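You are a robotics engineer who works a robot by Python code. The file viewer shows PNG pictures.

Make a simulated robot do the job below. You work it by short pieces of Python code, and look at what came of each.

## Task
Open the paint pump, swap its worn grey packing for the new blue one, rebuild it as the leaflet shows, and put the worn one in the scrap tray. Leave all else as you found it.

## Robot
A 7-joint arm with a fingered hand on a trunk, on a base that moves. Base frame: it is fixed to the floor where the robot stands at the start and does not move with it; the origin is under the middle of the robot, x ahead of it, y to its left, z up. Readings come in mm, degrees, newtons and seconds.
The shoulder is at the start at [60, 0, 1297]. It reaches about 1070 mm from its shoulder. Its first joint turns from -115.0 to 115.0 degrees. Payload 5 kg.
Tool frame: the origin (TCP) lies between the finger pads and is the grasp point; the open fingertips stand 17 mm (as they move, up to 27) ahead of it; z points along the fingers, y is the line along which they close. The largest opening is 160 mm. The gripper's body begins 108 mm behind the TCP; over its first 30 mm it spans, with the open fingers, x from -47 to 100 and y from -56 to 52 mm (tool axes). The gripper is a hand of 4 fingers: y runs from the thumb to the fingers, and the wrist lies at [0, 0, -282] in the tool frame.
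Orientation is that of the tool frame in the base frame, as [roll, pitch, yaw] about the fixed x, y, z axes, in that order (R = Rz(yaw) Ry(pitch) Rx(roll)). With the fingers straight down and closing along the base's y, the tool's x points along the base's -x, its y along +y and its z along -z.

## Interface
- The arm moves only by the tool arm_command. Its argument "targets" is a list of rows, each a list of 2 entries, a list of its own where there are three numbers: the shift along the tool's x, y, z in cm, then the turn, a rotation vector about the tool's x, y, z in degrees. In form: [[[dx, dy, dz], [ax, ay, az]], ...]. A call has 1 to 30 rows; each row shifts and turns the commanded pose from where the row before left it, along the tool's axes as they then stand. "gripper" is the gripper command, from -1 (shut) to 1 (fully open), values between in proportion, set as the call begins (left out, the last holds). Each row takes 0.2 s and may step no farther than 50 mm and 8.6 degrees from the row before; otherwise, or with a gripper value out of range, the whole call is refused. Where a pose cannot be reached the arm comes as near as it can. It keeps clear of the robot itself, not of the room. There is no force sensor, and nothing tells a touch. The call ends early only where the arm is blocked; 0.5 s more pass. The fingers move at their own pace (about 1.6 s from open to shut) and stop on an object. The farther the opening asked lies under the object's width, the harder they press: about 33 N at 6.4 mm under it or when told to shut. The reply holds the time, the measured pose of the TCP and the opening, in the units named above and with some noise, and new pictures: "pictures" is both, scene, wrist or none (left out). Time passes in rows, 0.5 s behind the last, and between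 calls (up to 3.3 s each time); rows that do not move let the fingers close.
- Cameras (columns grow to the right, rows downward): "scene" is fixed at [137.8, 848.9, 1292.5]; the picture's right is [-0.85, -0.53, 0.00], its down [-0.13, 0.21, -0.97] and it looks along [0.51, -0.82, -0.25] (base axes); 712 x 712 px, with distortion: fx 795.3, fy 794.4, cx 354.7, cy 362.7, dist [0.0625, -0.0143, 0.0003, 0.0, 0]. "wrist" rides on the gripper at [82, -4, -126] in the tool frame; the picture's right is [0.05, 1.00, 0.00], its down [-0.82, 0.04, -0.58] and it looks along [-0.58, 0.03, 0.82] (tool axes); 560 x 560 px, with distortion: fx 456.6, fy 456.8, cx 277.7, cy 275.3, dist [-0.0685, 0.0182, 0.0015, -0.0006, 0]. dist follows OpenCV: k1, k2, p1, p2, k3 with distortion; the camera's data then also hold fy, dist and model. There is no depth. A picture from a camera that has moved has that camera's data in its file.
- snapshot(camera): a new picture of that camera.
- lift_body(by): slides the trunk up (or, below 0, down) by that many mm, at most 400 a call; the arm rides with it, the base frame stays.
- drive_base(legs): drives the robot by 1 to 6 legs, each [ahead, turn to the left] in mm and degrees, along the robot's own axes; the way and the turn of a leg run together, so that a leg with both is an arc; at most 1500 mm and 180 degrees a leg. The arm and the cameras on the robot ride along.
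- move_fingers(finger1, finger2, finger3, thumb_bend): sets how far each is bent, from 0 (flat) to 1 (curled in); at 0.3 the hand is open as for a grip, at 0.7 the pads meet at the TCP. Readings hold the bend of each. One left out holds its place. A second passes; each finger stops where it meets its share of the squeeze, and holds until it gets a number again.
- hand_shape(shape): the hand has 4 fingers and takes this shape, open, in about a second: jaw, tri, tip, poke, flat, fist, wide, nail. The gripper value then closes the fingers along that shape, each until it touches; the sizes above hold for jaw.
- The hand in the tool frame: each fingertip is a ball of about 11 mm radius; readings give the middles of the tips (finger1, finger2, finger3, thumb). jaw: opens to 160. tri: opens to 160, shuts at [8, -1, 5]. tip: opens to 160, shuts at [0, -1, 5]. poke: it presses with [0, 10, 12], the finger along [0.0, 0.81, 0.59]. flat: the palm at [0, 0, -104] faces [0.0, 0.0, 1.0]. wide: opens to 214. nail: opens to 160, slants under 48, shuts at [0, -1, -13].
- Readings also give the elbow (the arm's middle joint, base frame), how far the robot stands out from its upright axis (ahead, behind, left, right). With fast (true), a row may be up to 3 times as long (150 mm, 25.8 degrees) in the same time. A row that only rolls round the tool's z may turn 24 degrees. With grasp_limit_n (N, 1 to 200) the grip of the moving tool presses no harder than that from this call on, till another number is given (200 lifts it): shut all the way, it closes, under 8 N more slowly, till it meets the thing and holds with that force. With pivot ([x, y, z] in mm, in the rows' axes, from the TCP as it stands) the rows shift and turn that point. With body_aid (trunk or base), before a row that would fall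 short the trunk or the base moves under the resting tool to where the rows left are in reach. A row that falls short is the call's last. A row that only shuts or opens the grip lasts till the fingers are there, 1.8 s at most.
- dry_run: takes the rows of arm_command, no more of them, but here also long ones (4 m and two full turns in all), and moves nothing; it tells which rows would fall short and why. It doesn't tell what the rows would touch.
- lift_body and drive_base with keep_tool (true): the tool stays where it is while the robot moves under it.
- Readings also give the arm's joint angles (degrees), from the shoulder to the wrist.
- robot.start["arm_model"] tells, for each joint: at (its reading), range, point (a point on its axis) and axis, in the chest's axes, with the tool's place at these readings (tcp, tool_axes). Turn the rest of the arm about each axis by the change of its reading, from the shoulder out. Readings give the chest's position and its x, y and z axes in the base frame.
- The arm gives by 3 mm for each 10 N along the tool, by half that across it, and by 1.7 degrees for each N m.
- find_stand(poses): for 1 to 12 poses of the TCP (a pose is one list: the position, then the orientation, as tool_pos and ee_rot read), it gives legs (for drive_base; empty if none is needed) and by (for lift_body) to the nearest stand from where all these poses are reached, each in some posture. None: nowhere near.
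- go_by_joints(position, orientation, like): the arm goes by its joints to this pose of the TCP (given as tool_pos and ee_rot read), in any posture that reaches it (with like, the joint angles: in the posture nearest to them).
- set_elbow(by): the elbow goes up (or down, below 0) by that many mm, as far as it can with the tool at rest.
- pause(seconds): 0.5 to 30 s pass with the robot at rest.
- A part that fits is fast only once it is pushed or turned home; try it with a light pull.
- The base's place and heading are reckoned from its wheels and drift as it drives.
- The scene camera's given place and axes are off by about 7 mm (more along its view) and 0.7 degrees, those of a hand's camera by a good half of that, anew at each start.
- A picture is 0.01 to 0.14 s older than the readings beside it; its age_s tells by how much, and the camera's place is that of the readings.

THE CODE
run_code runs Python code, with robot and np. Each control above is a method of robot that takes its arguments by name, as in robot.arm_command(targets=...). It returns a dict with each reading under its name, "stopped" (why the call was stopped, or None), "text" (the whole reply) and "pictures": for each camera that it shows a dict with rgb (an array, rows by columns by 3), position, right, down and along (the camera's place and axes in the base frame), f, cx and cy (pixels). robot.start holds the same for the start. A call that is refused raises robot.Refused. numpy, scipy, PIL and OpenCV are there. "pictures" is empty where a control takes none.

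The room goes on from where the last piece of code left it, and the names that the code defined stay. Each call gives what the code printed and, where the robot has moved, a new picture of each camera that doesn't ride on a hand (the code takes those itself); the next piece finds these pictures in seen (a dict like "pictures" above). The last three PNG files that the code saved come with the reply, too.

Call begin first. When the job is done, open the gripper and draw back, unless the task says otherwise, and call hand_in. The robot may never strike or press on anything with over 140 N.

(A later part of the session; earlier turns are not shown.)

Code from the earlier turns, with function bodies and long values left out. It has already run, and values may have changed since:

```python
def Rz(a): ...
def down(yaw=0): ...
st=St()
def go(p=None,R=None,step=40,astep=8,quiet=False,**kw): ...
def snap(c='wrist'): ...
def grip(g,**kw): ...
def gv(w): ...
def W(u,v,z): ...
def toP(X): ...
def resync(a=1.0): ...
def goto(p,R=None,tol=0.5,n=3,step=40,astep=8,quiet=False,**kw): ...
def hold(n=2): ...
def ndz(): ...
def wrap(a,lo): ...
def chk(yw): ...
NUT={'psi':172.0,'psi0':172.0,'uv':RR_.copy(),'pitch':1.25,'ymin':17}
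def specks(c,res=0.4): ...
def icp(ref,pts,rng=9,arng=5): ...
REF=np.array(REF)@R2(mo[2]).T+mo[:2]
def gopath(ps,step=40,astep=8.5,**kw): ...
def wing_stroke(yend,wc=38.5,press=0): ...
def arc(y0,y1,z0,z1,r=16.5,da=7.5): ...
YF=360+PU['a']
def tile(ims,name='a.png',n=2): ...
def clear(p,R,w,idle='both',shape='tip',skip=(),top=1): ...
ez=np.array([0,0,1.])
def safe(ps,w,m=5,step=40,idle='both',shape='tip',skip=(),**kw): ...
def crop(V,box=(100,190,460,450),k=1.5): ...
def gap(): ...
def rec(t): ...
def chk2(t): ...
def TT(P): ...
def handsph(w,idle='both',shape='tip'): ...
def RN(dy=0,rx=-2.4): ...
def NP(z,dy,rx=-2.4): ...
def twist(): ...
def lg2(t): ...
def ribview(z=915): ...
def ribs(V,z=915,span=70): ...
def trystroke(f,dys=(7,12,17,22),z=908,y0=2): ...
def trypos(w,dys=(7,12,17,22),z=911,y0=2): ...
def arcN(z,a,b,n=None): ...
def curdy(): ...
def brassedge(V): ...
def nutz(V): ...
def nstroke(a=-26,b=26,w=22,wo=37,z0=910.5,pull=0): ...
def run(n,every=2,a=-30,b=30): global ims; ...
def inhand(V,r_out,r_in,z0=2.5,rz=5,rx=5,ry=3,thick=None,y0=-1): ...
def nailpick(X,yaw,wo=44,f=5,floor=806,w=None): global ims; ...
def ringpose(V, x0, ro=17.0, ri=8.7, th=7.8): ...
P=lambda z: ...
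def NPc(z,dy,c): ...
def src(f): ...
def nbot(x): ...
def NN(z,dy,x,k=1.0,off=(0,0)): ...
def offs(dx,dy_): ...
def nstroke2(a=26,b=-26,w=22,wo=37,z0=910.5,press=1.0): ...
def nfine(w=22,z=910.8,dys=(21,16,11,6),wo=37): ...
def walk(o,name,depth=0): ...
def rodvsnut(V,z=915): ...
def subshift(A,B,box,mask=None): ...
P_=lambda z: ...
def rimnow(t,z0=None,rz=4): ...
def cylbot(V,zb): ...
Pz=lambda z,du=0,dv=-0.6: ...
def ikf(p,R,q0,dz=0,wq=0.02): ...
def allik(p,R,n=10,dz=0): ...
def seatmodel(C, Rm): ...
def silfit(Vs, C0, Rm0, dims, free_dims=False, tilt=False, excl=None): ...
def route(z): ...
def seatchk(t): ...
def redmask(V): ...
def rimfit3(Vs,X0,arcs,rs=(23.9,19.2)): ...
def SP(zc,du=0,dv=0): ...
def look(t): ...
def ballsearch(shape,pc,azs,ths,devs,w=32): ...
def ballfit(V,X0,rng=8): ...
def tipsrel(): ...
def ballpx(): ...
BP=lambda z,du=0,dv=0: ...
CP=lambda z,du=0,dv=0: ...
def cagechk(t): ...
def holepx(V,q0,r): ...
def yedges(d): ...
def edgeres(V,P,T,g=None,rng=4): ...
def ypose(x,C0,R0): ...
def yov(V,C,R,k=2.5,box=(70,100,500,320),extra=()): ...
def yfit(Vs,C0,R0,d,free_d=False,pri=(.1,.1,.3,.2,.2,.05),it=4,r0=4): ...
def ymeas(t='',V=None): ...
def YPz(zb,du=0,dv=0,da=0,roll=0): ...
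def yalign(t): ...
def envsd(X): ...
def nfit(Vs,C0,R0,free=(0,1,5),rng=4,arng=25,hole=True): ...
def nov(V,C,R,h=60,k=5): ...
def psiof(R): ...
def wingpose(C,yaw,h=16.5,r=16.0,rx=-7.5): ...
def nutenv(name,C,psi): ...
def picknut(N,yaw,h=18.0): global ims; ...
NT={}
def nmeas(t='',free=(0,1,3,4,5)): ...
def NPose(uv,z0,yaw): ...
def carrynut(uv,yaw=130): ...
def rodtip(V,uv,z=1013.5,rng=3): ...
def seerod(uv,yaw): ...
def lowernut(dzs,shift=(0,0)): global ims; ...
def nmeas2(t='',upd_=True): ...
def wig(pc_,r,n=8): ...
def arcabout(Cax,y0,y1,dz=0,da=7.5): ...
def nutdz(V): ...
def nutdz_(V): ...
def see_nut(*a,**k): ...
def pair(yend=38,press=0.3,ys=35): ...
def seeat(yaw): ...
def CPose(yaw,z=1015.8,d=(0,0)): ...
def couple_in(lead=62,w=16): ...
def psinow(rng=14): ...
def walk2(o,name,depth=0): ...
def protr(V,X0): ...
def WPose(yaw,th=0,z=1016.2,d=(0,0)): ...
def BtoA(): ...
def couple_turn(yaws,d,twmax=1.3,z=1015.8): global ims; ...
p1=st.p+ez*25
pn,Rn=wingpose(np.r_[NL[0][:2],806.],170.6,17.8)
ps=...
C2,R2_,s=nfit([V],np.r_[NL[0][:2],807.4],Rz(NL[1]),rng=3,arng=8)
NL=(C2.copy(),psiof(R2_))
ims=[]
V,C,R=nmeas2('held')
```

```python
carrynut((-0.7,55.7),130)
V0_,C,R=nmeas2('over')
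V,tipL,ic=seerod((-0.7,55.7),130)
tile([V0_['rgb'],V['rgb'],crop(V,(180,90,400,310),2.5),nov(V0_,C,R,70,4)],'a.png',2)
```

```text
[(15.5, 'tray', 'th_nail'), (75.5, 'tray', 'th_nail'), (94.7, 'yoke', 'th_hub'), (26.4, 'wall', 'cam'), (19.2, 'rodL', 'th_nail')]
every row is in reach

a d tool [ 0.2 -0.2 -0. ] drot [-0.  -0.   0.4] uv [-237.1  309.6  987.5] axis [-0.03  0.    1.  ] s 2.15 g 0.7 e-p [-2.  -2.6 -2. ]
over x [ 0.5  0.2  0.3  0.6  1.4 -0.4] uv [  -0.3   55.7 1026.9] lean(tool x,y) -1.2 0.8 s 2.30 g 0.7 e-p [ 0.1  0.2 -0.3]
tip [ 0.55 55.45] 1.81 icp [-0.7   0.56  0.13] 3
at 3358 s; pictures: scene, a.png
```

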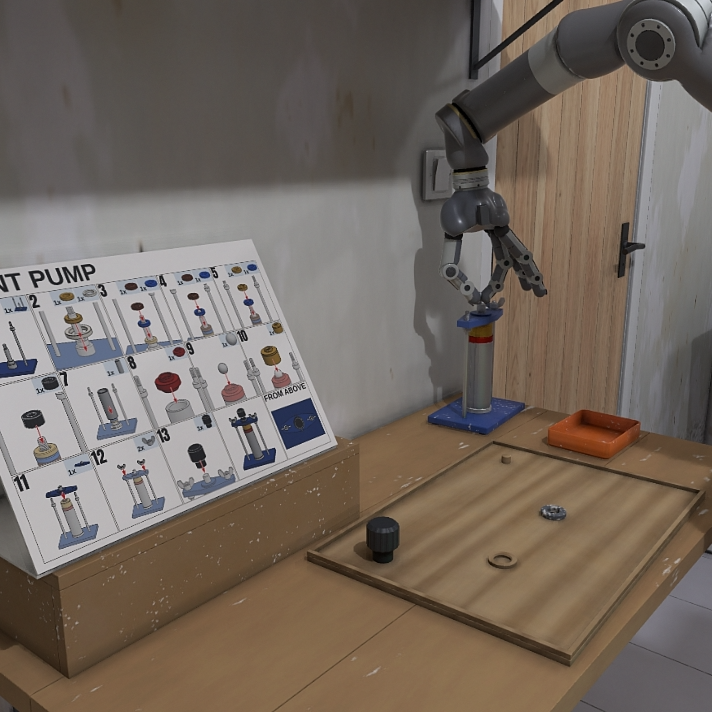

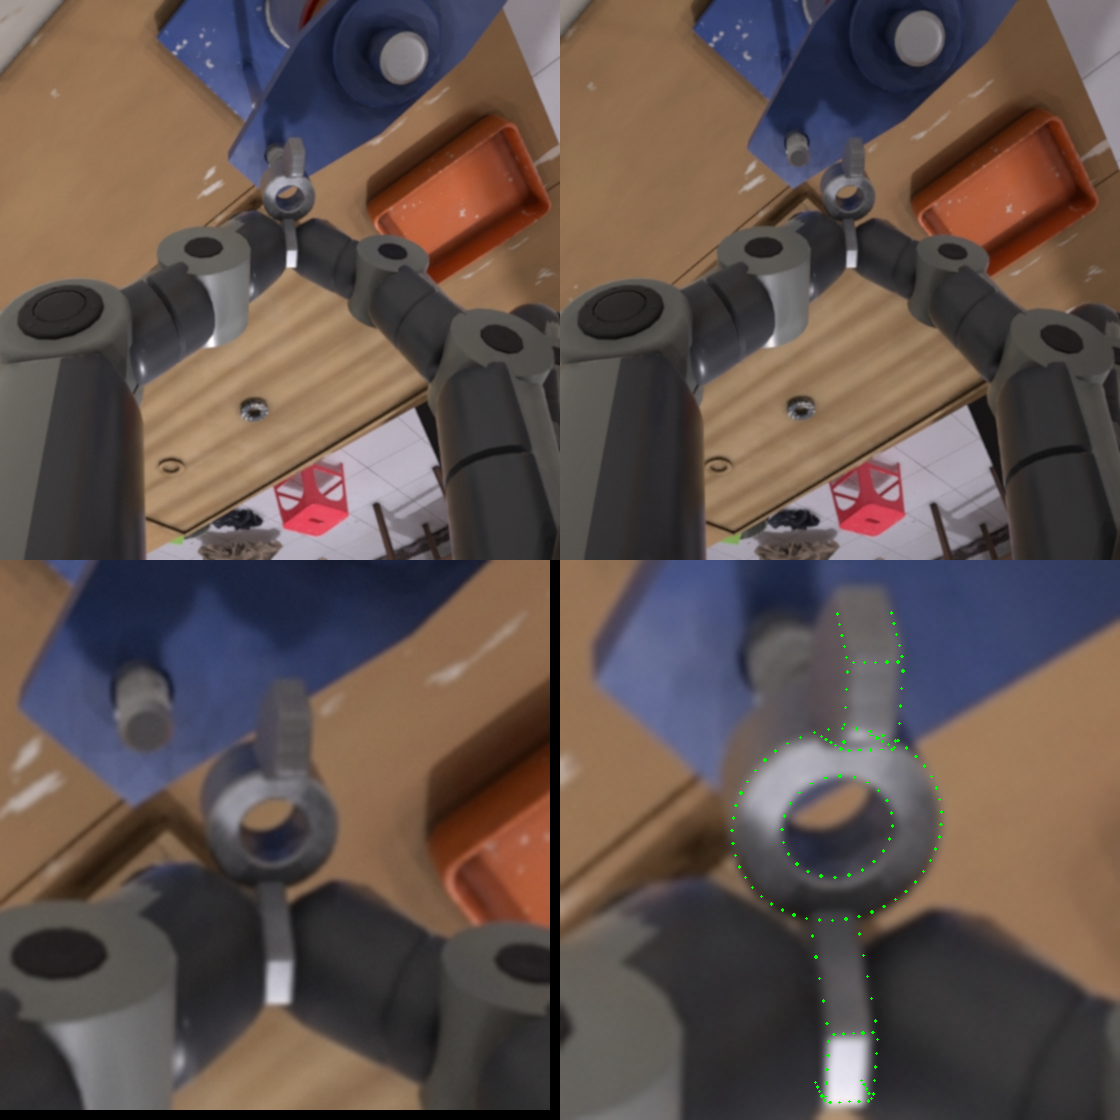

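```python
Dn=down(130)
p,R0=NPose(tipL,1018,130); p=p-1.1*Dn[:,0]
go(p+ez*8,R0,step=8,quiet=True); goto(p,R0,step=4,quiet=True,tol=0.3,n=4); ims=[]
V,C,R=nmeas2('1018'); ims.append(crop(V,(220,110,370,290),3)); p18=p.copy()
for dz in (3,5,7,9):
    go(p18-ez*dz,R0,step=2,quiet=True); hold(1); V,C,R=nmeas2('dz%.1f'%dz); ims.append(crop(V,(220,110,370,290),3))
    ax=Dn.T@R[:,2]
    if (st.e-st.p)[2]>1.4 or np.degrees(np.hypot(ax[0],ax[1]))>5: break
tile(ims,'a.png',3)
```

```text
1018 x [ 0.5  0.2  0.4  0.2  1.4 -0.4] uv [   0.    56.  1017.4] lean(tool x,y) -1.1 0.4 s 2.25 g 0.7 e-p [ 0.2 -0.2 -0.5]
dz3.0 x [ 0.6  0.2  0.2  0.1  1.5 -0.4] uv [  -0.    55.4 1016. ] lean(tool x,y) -1.2 0.4 s 2.27 g 0.7 e-p [ 0.1 -0.8  0.8]
dz5.0 x [ 0.7  0.2  0.1  0.3  1.7 -0.5] uv [  -0.4   55.  1014.6] lean(tool x,y) -1.5 0.5 s 2.29 g 0.7 e-p [-0.4 -1.   1.3]
dz7.0 x [ 0.7  0.2  0.1  0.4  1.  -0.4] uv [  -0.2   55.6 1011. ] lean(tool x,y) -0.7 0.7 s 2.25 g 0.7 e-p [-0.  -0.6 -0. ]
dz9.0 x [ 0.4  0.2  0.3 -0.2  1.1 -0.1] uv [  -0.1   56.  1009.2] lean(tool x,y) -0.8 0.1 s 2.28 g 0.7 e-p [ 0.3 -0.3  0.2]
at 3364 s; pictures: scene, a.png
```

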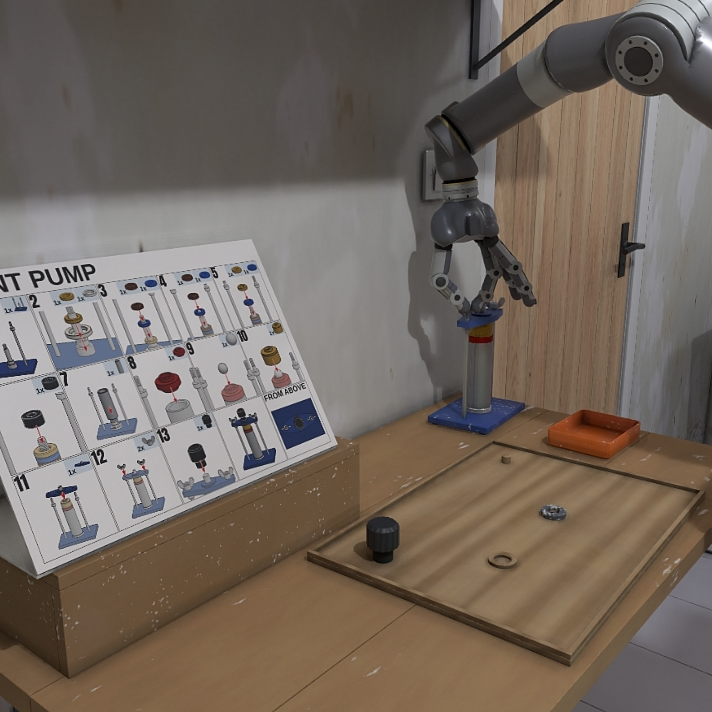

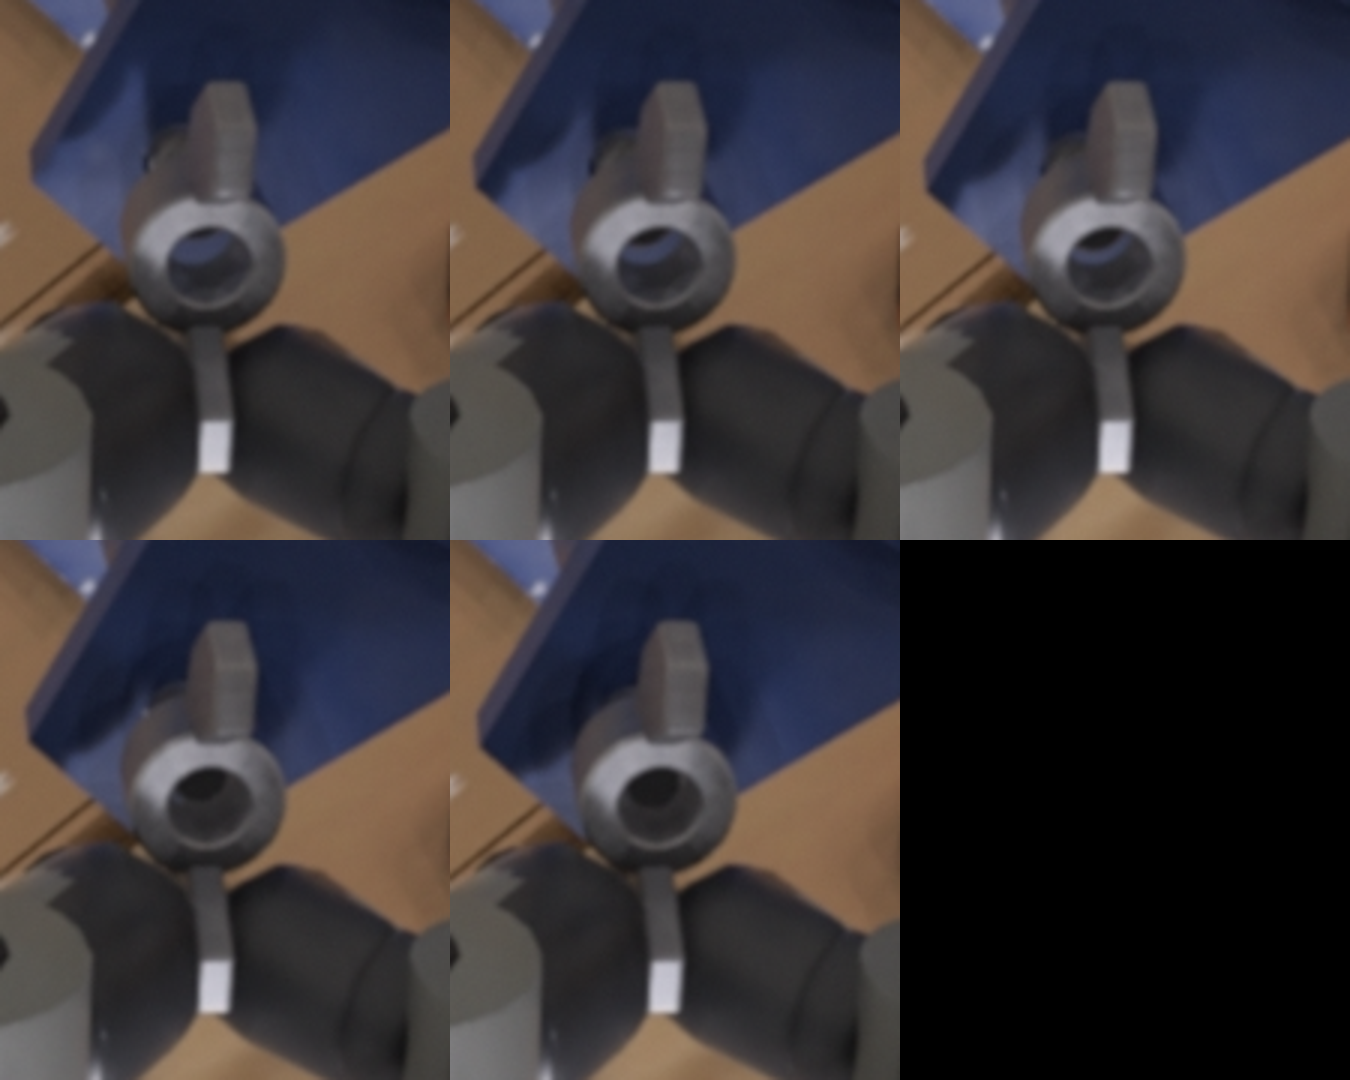

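```python
ims=[]
for dz in (11,13,14.5,15.5):
    go(p18-ez*dz,R0,step=2,quiet=True); hold(1); V,C,R=nmeas2('dz%.1f'%dz); ims.append(crop(V,(220,110,370,290),3))
    ax=Dn.T@R[:,2]
    if (st.e-st.p)[2]>1.4 or np.degrees(np.hypot(ax[0],ax[1]))>4: break
tile(ims,'a.png',4)
```

```text
dz11.0 x [ 0.2  0.4  0.5 -0.6  0.9  1.3] uv [  -0.1   55.7 1007.5] lean(tool x,y) -0.9 -0.3 s 2.36 g -1.5 e-p [ 1.  -0.3  0.7]
dz13.0 x [ 0.1  0.4  0.6 -1.   0.2  1.2] uv [  -0.6   55.7 1005. ] lean(tool x,y) -0.1 -0.8 s 2.34 g -1.5 e-p [ 0.8 -0.4  0.4]
dz14.5 x [ 0.5  0.3  0.2 -0.6  0.7  1.3] uv [  -0.9   55.  1003.5] lean(tool x,y) -0.6 -0.4 s 2.34 g -1.5 e-p [-0.  -0.8 -0. ]
dz15.5 x [ 0.4  0.6 -0.1 -0.2  1.4  1.8] uv [  -1.1   55.4 1003. ] lean(tool x,y) -1.4 0.1 s 2.29 g -1.5 e-p [-0.1 -0.2  0. ]
at 3367 s; pictures: scene, a.png
```

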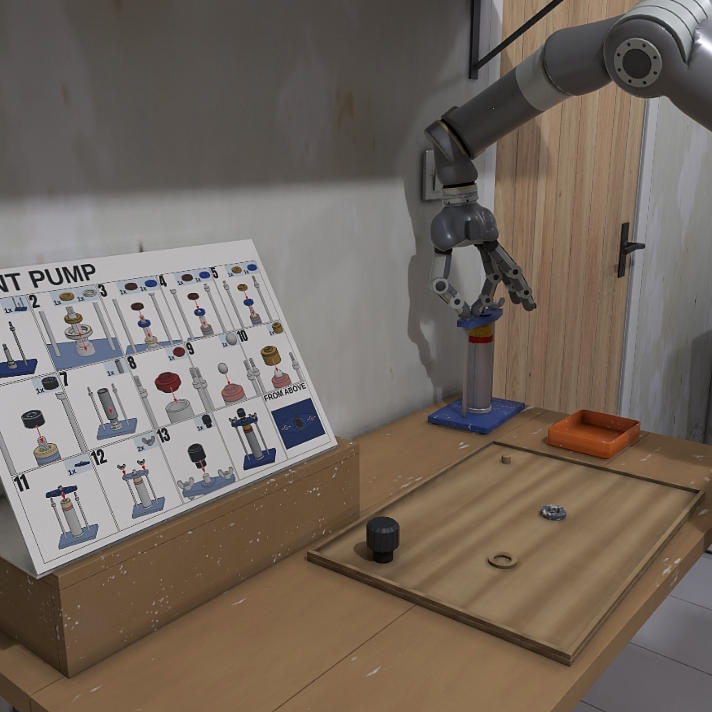

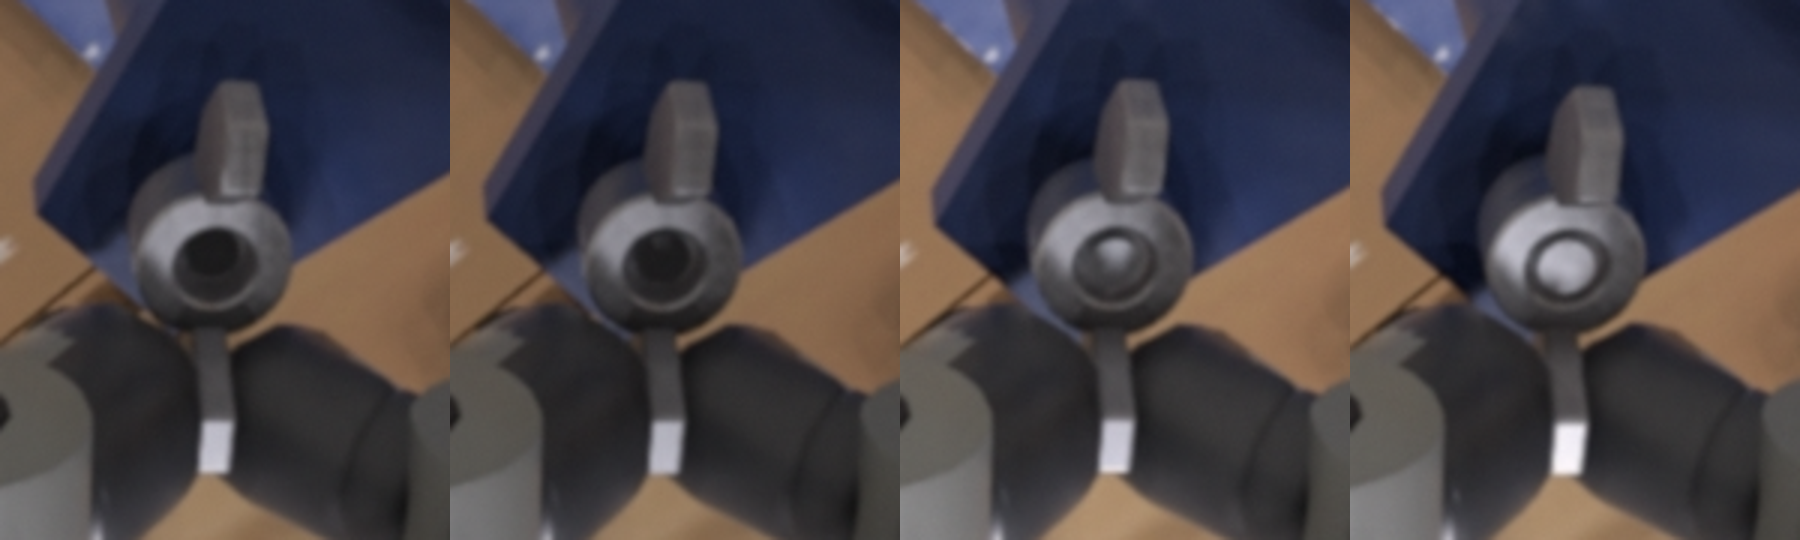

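```python
ims=[]
print(st.last['fingertips'], st.last['width'])
go(p18-ez*16.2,R0,step=2,quiet=True); hold(1); V,C,R=nmeas2('dz16.2'); ims.append(crop(V,(220,110,370,290),3))
Cax=st.p+st.R@NT['c']; print(toP(Cax))
y0=130
for y1 in (108,86,64,42):
    gopath(arcabout(Cax,y0,y1,-0.08)); y0=y1
    V,C,R=nmeas2('yaw %d'%y1); ims.append(crop(V,(220,110,370,290),3)); print('  tw',round(twist(),2),psiof(R))
    if np.abs((st.e-st.p)[:2]).max()>2.5: break
tile(ims,'a.png',3)
```

```text
[[30.6, 95.2, 5.0], [-0.1, 9.1, 6.1], [-29.8, 94.9, 4.7], [-0.4, -11.4, 3.8]] 1.2
dz16.2 x [ 0.4  0.6 -0.1 -0.3  1.5  1.8] uv [  -1.3   55.3 1002.4] lean(tool x,y) -1.5 -0.1 s 2.28 g -1.5 e-p [-0.3 -0.3  0. ]
[  -1.09   55.53 1002.43]
yaw 108 x [ 0.5  1.  -0.2 -0.   2.7  0.7] uv [  -0.6   55.8 1003.3] lean(tool x,y) -2.5 0.2 s 2.14 g 0.0 e-p [0.2 0.5 0.6]
  tw 0.14 18.414098566143718
yaw 86 x [ 0.5  0.9 -0.   1.6  3.2  1. ] uv [  -0.7   55.5 1002.9] lean(tool x,y) -3.0 1.6 s 1.79 g 0.0 e-p [-0.   0.6  0.3]
  tw 0.0 -3.997993460950256
yaw 64 x [ 0.5  0.5 -0.5  0.7  1.6 -1.5] uv [  -0.3   56.7 1002.8] lean(tool x,y) -1.1 0.7 s 1.89 g -1.9 e-p [-0.4  1.8  0.4]
  tw 0.27 -23.405013975802692
yaw 42 x [-0.2  0.7  1.1  0.2  0.5 -1.7] uv [  -0.2   57.4 1000.6] lean(tool x,y) 0.1 0.0 s 1.85 g -0.8 e-p [-0.2  1.7  0.2]
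  tw 0.05 -45.60247875140038
at 3372 s; pictures: scene, a.png
```

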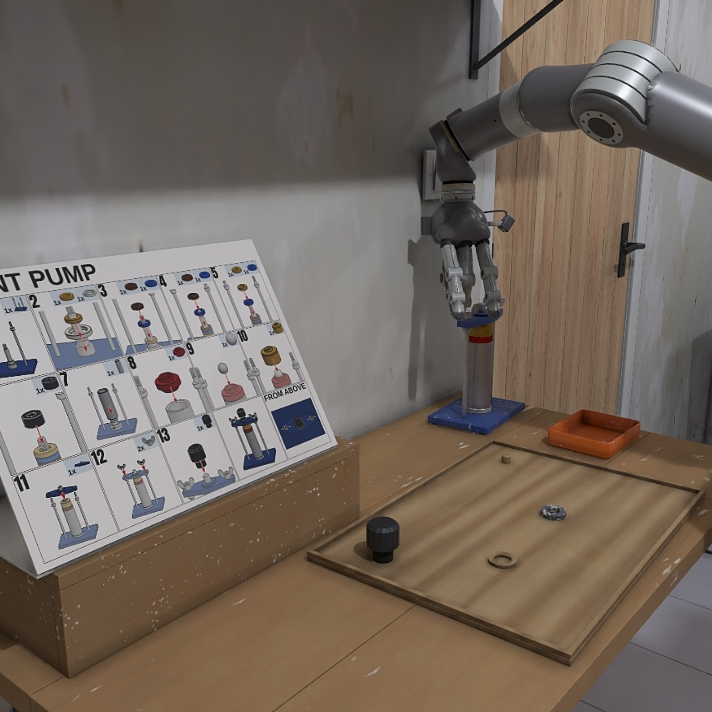

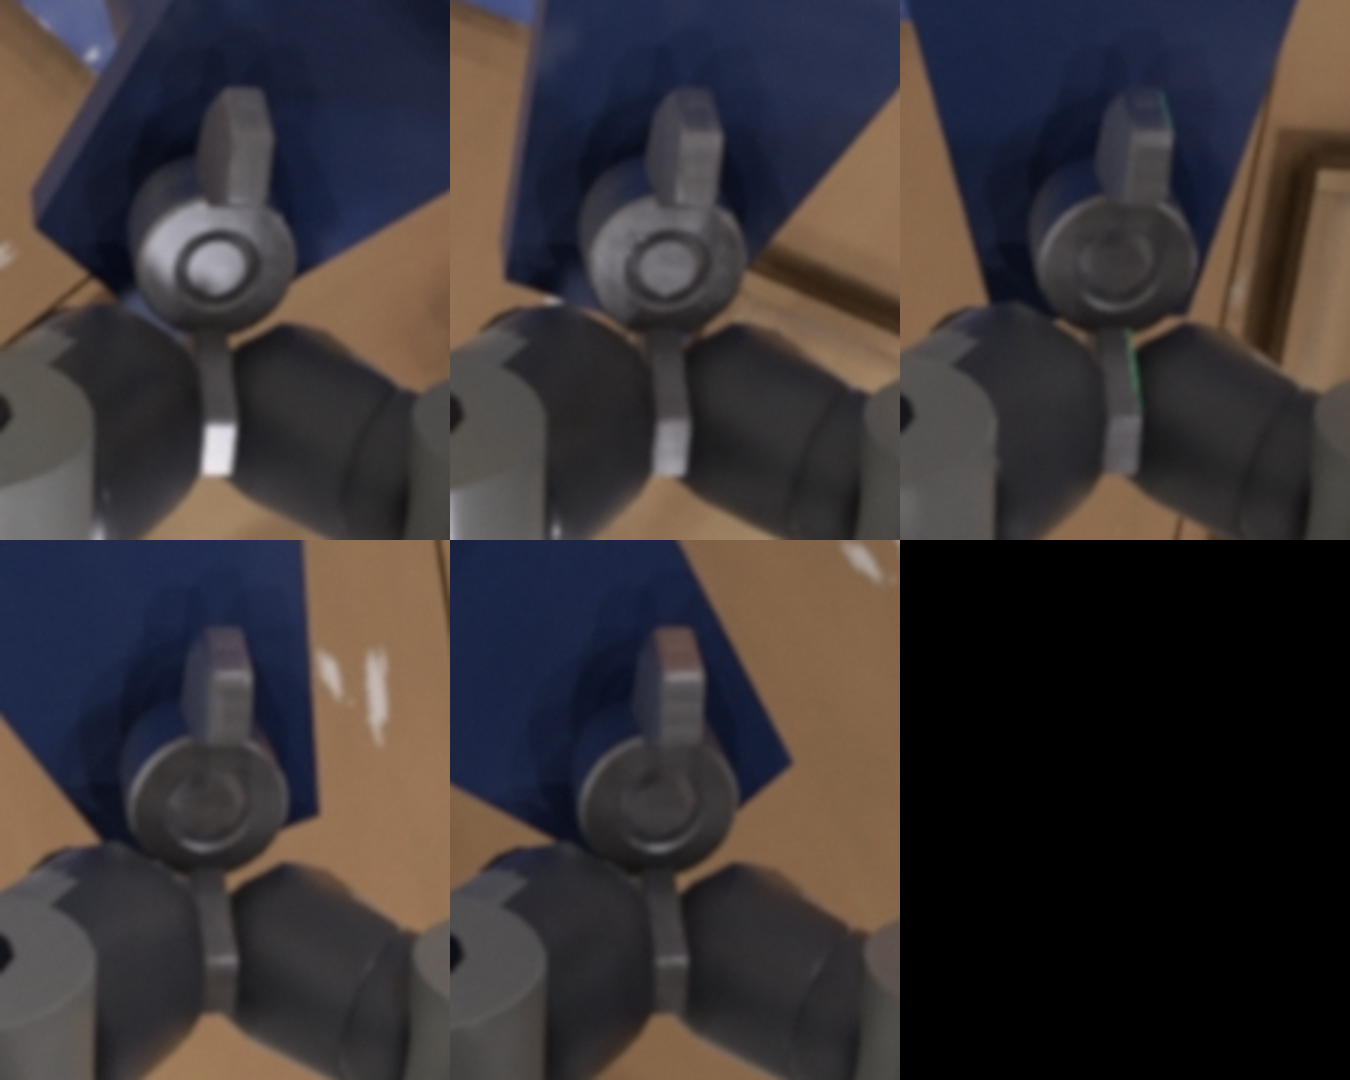

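```python
grip(gv(16),grasp_limit_n=200); hold(2); go(st.p+ez*26,step=8,quiet=True)
NUT.update(psi=134.4,psi0=177.3-1440,uv=np.array([-0.5,55.6]),ymin=60)
ims=[]
x_=seeat(110); print(nutdz_(NUT['V'])); print(icp(REF,specks(NUT['V']),4,3))
for yw in (145,140,135,130): print(yw, clear(W(*NUT['uv'],1019),down(yw),50,'both',top=3))
tile(ims+[NUT['V']['rgb']],'a.png',2)
```

```text
see: d [-0.28 -0.8 ] psi 134.8 exp 134.4 score 1.46
(np.float64(0.6), 1.0, 'model dz 4.9')
(array([-1.62, -0.31,  0.1 ]), 3)
145 [(1.0, 'yoke', 'f2_nail'), (3.2, 'core', 'f2_nail'), (10.3, 'nutR', 'idle+30_tip')]
140 [(1.0, 'yoke', 'f2_nail'), (5.7, 'core', 'f2_nail'), (16.2, 'spigot', 'f2_tip')]
135 [(1.3, 'yoke', 'f2_nail'), (8.6, 'core', 'f2_nail'), (19.9, 'spigot', 'f2_tip')]
130 [(2.4, 'yoke', 'f2_nail'), (11.6, 'core', 'f2_nail'), (21.0, 'rodL', 'f2_tip')]
at 3378 s; pictures: scene, a.png
```

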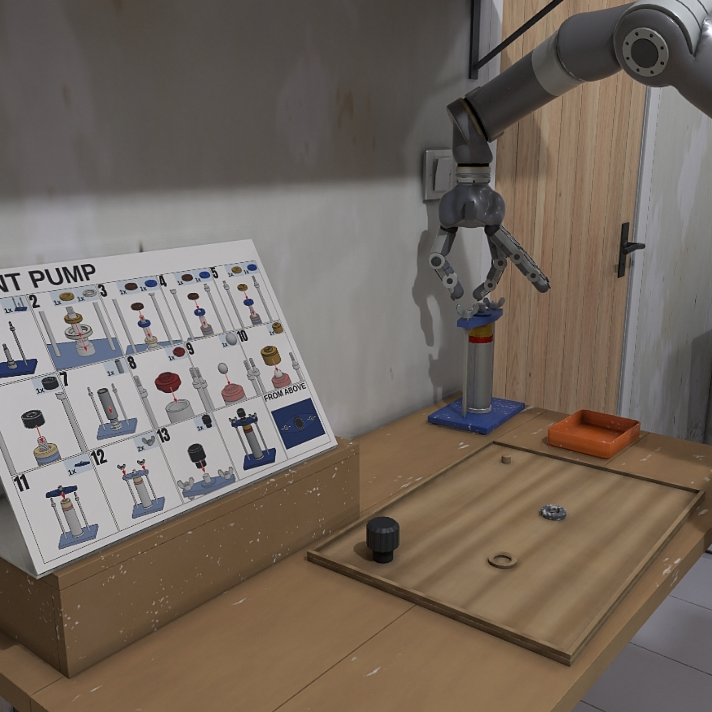

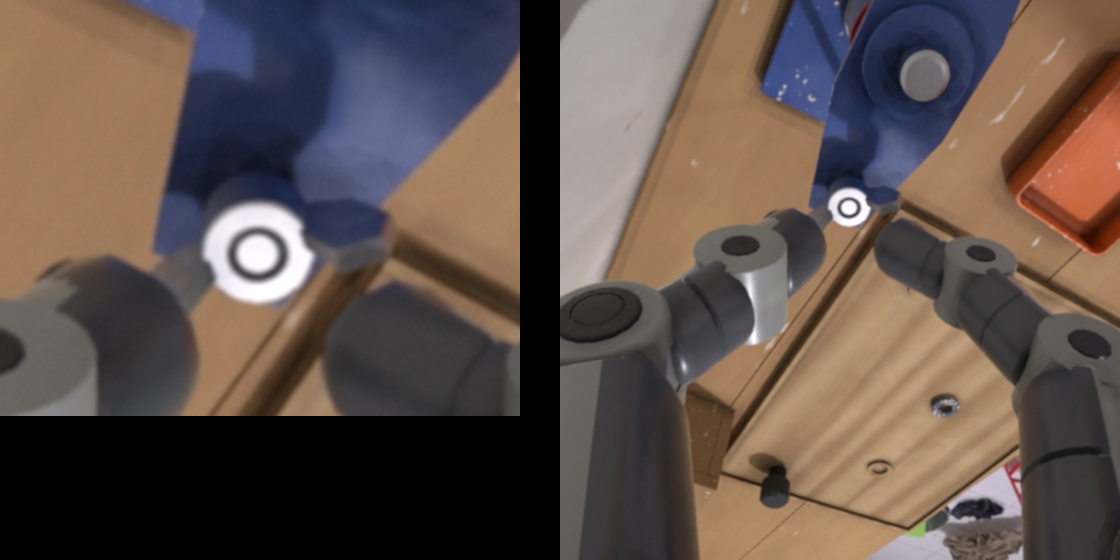

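```python
ims=[]
for k in range(2): pair()
x_=seeat(130); print(nutdz_(NUT['V']), 'rem',NUT['psi']-NUT['psi0'])
tile(ims,'a.png',3)
```

```text
see: d [-0.55 -0.11] psi 133.4 exp 134.8 score 1.8
 wing 133 -> 38 w 36.5 [0.27, 0.61, 0.26, 0.61] err [-0.39  0.77  1.05] turned 1301
   tip over hub (np.float64(0.3), 1.0, 'model dz 4.8')
 strad 128 -> 35 w 8.7 err [-0.01  1.09  1.18] turned 1215
 see: d [-0.56 -0.33] psi -46.5 exp -48.0 score 1.78
 wing 134 -> 38 w 37.2 [0.23, 0.61, 0.27, 0.6] err [-0.66  1.05  0.95] turned 1121
   tip over hub (np.float64(1.2), 1.0, 'model dz 4.2')
 strad 128 -> 35 w 7.4 err [0.11 1.03 1.44] turned 1035
 see: d [-0.34  0.1 ] psi -223.1 exp -228.0 score 1.59
(np.float64(1.7), 1.0, 'model dz 3.6') rem 1039.5789699426336
at 3425 s; pictures: scene, a.png
```

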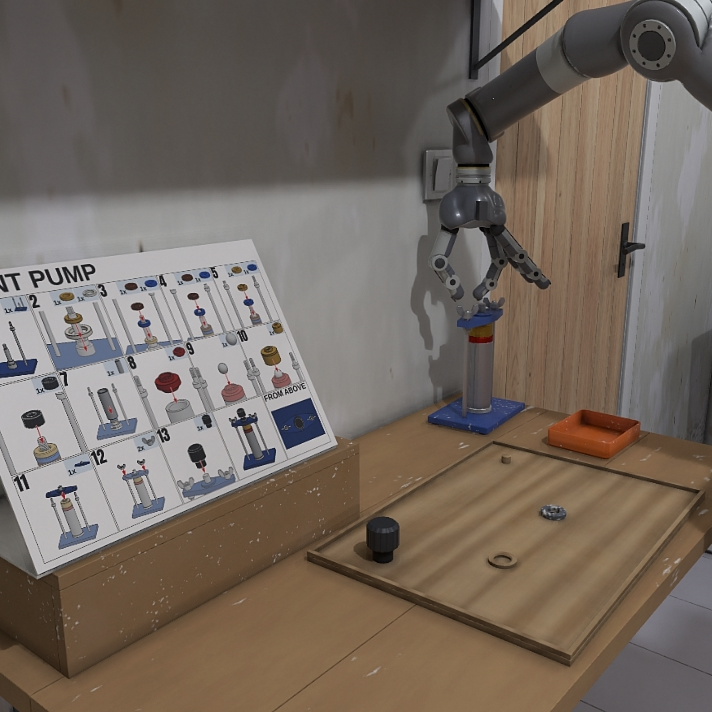

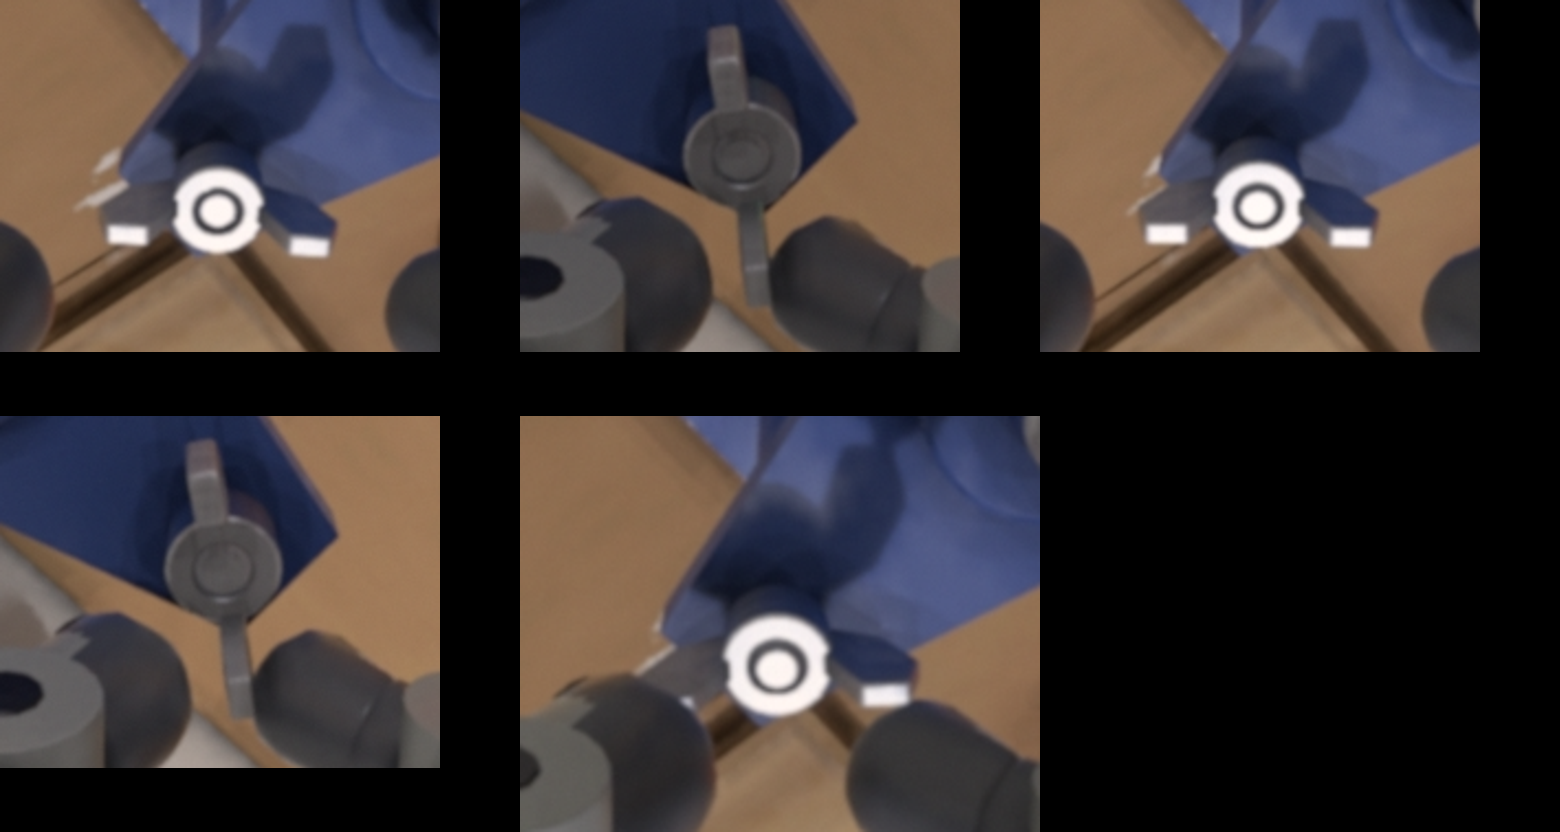

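```python
ims=[]
for k in range(3): pair()
x_=seeat(130); print(nutdz_(NUT['V']), 'rem',NUT['psi']-NUT['psi0'])
tile(ims,'a.png',4)
```

```text
see: d [-0.26  0.13] psi -221.8 exp -223.1 score 1.81
 wing 138 -> 38 w 37.4 [0.15, 0.61, 0.18, 0.61] err [ 0.12 -0.01  0.73] turned 941
   tip over hub (np.float64(1.4), 1.0, 'model dz 3.6')
 strad 128 -> 35 w 6.9 err [ 0.01  1.36 -1.28] turned 855
 see: d [-0.07  0.13] psi -406.3 exp -408.0 score 1.79
 wing 134 -> 38 w 36.1 [0.27, 0.61, 0.24, 0.61] err [0.66 1.03 0.65] turned 761
   tip over hub (np.float64(2.0), 1.0, 'model dz 3.0')
 strad 128 -> 35 w 8.8 err [ 1.03  0.8  -1.12] turned 675
 see: d [-0.15 -0.4 ] psi -583.8 exp -588.0 score 1.78
 wing 136 -> 38 w 37.0 [0.25, 0.61, 0.25, 0.61] err [0.06 0.29 1.12] turned 581
   tip over hub (np.float64(2.1), 1.0, 'model dz 2.4')
 strad 128 -> 35 w 9.1 err [0.23 0.71 1.26] turned 495
 see: d [ 0.1  -0.66] psi -764.9 exp -768.0 score 1.56
(np.float64(2.9), 0.98, 'model dz 1.7') rem 497.75252656647854
at 3492 s; pictures: scene, a.png
```

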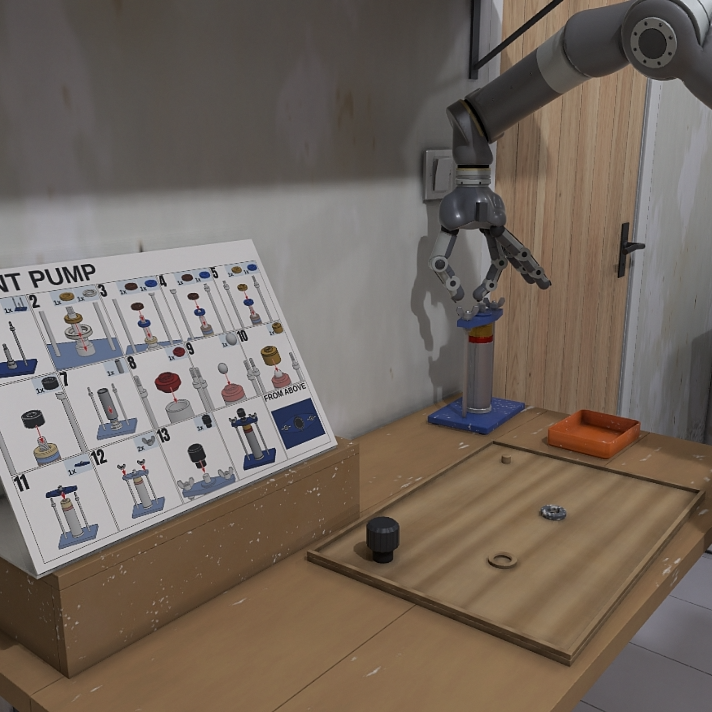

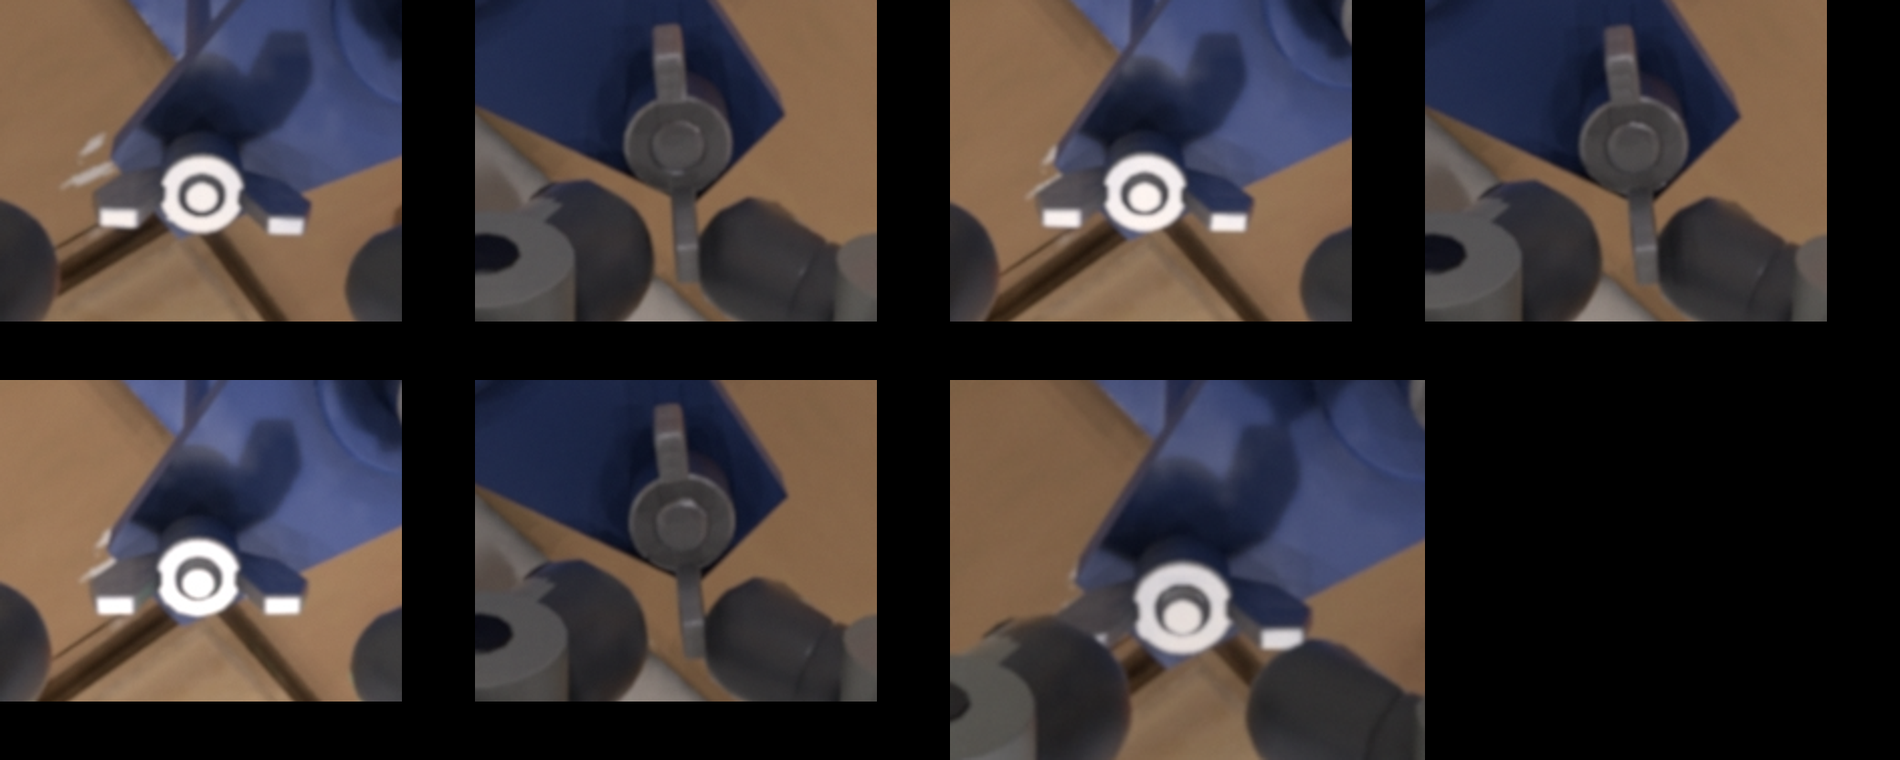

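```python
ims=[]
pair(); wing_stroke(38,10,0.0); ims.append(crop(NUT['G'],(190,120,390,280),2.2))
x_=seeat(128); print(nutdz_(NUT['V']), 'rem',NUT['psi']-NUT['psi0'])
tile(ims,'a.png',4); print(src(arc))
```

```text
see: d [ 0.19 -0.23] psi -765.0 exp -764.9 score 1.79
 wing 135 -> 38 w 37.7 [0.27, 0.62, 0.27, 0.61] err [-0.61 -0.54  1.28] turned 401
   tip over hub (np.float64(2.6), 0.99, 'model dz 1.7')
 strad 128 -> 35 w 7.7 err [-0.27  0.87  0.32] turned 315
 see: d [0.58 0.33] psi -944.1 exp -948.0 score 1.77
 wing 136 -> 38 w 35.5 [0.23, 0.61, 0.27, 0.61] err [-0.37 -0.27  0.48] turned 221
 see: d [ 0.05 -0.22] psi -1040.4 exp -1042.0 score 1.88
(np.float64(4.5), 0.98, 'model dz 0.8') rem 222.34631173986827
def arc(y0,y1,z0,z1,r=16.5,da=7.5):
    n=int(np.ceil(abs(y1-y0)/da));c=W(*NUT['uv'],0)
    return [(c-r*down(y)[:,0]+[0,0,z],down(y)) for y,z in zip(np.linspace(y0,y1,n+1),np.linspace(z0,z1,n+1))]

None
at 3528 s; pictures: scene, a.png
```

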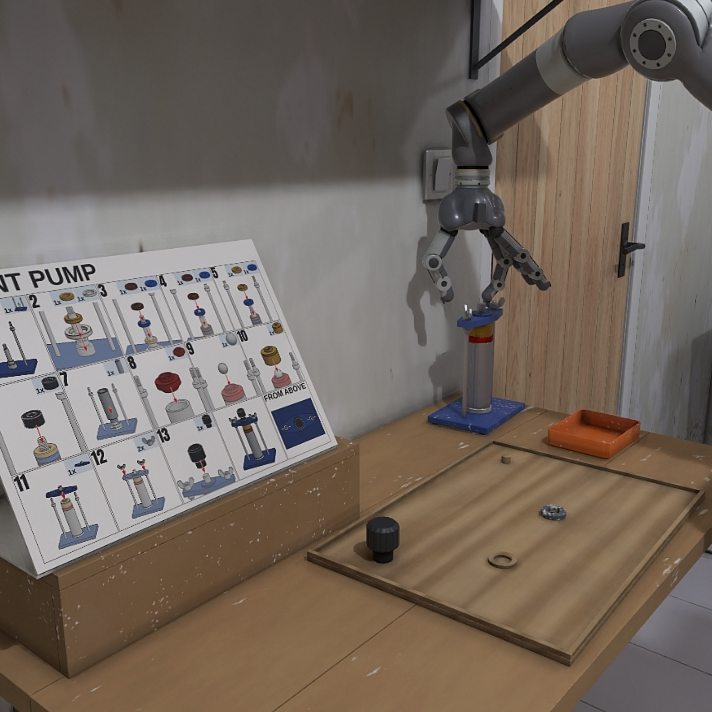

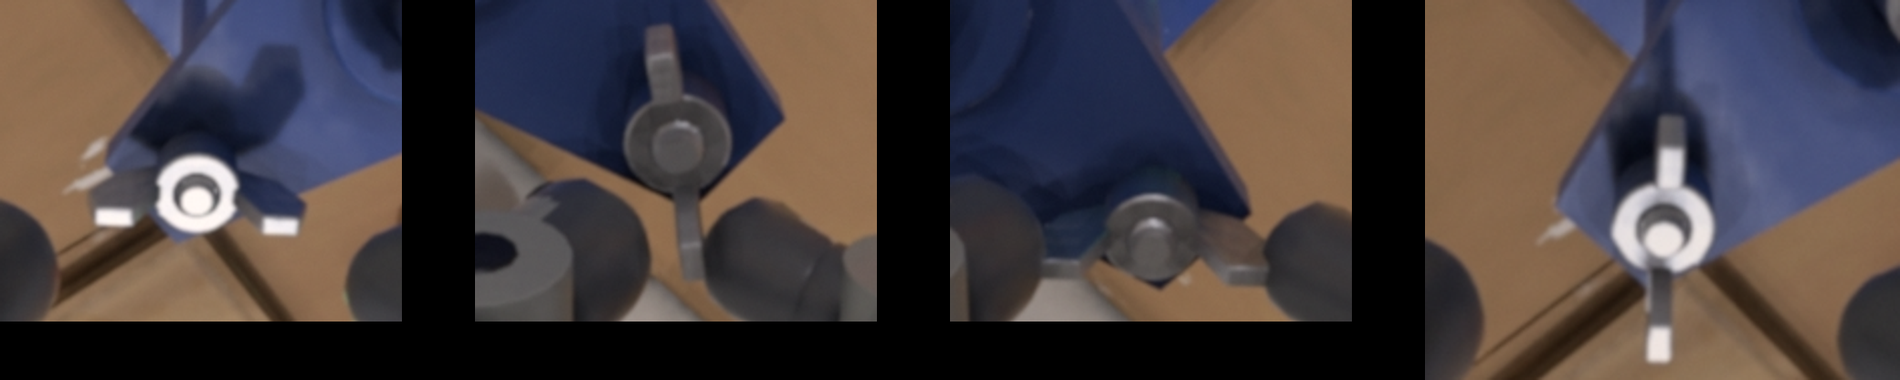

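```python
def strad_careful(yend,wo=8):
    yw=chk(wrap(NUT['psi']-90,-12));d_=yend-yw;z=1019.5+ndz()
    A=arc(yw,yend,z,z+NUT['pitch']*d_/360,17.5)
    go(A[0][0]+[0,0,27],A[0][1],quiet=True,gripper=gv(16),grasp_limit_n=200); hold(2)
    goto(*A[0],step=14,quiet=True,n=1,tol=.8);grip(gv(wo))
    psi_s=NUT['psi']; ys=np.linspace(yw,yend,len(A))
    for i in range(1,len(A),2):
        gopath(A[i:i+2]); y=ys[min(i+1,len(A)-1)]; E=st.R.T@(st.e-st.p); NUT['psi']=psi_s+min(0,y-yw+7)
        print('yaw %.0f rem %.0f'%(y,NUT['psi']-NUT['psi0']),np.round(E,1),'g %.1f tw %.2f'%(gap(),twist()))
        if abs(E[1])>2.2 or gap()>wo+3.5: print('stop'); break
    ims.append(crop(snap(),(190,120,390,280),2.2))
    grip(gv(16));go(st.p+[0,0,27],step=14,quiet=True)
ims=[]; strad_careful(35)
x_=seeat(130); print(nutdz_(NUT['V']), 'rem',NUT['psi']-NUT['psi0'])
tile(ims,'a.png',4)
```

```text
yaw 115 rem 215 [0.5 1.  0.3] g 3.6 tw 0.26
yaw 101 rem 200 [0.6 0.5 1. ] g 11.7 tw 0.19
stop
 see: d [-0.36  0.48] psi -1052.2 exp -1062.5 score 1.77
(np.float64(2.5), 0.95, 'model dz 0.7') rem 210.5177662852327
at 3537 s; pictures: scene, a.png
```

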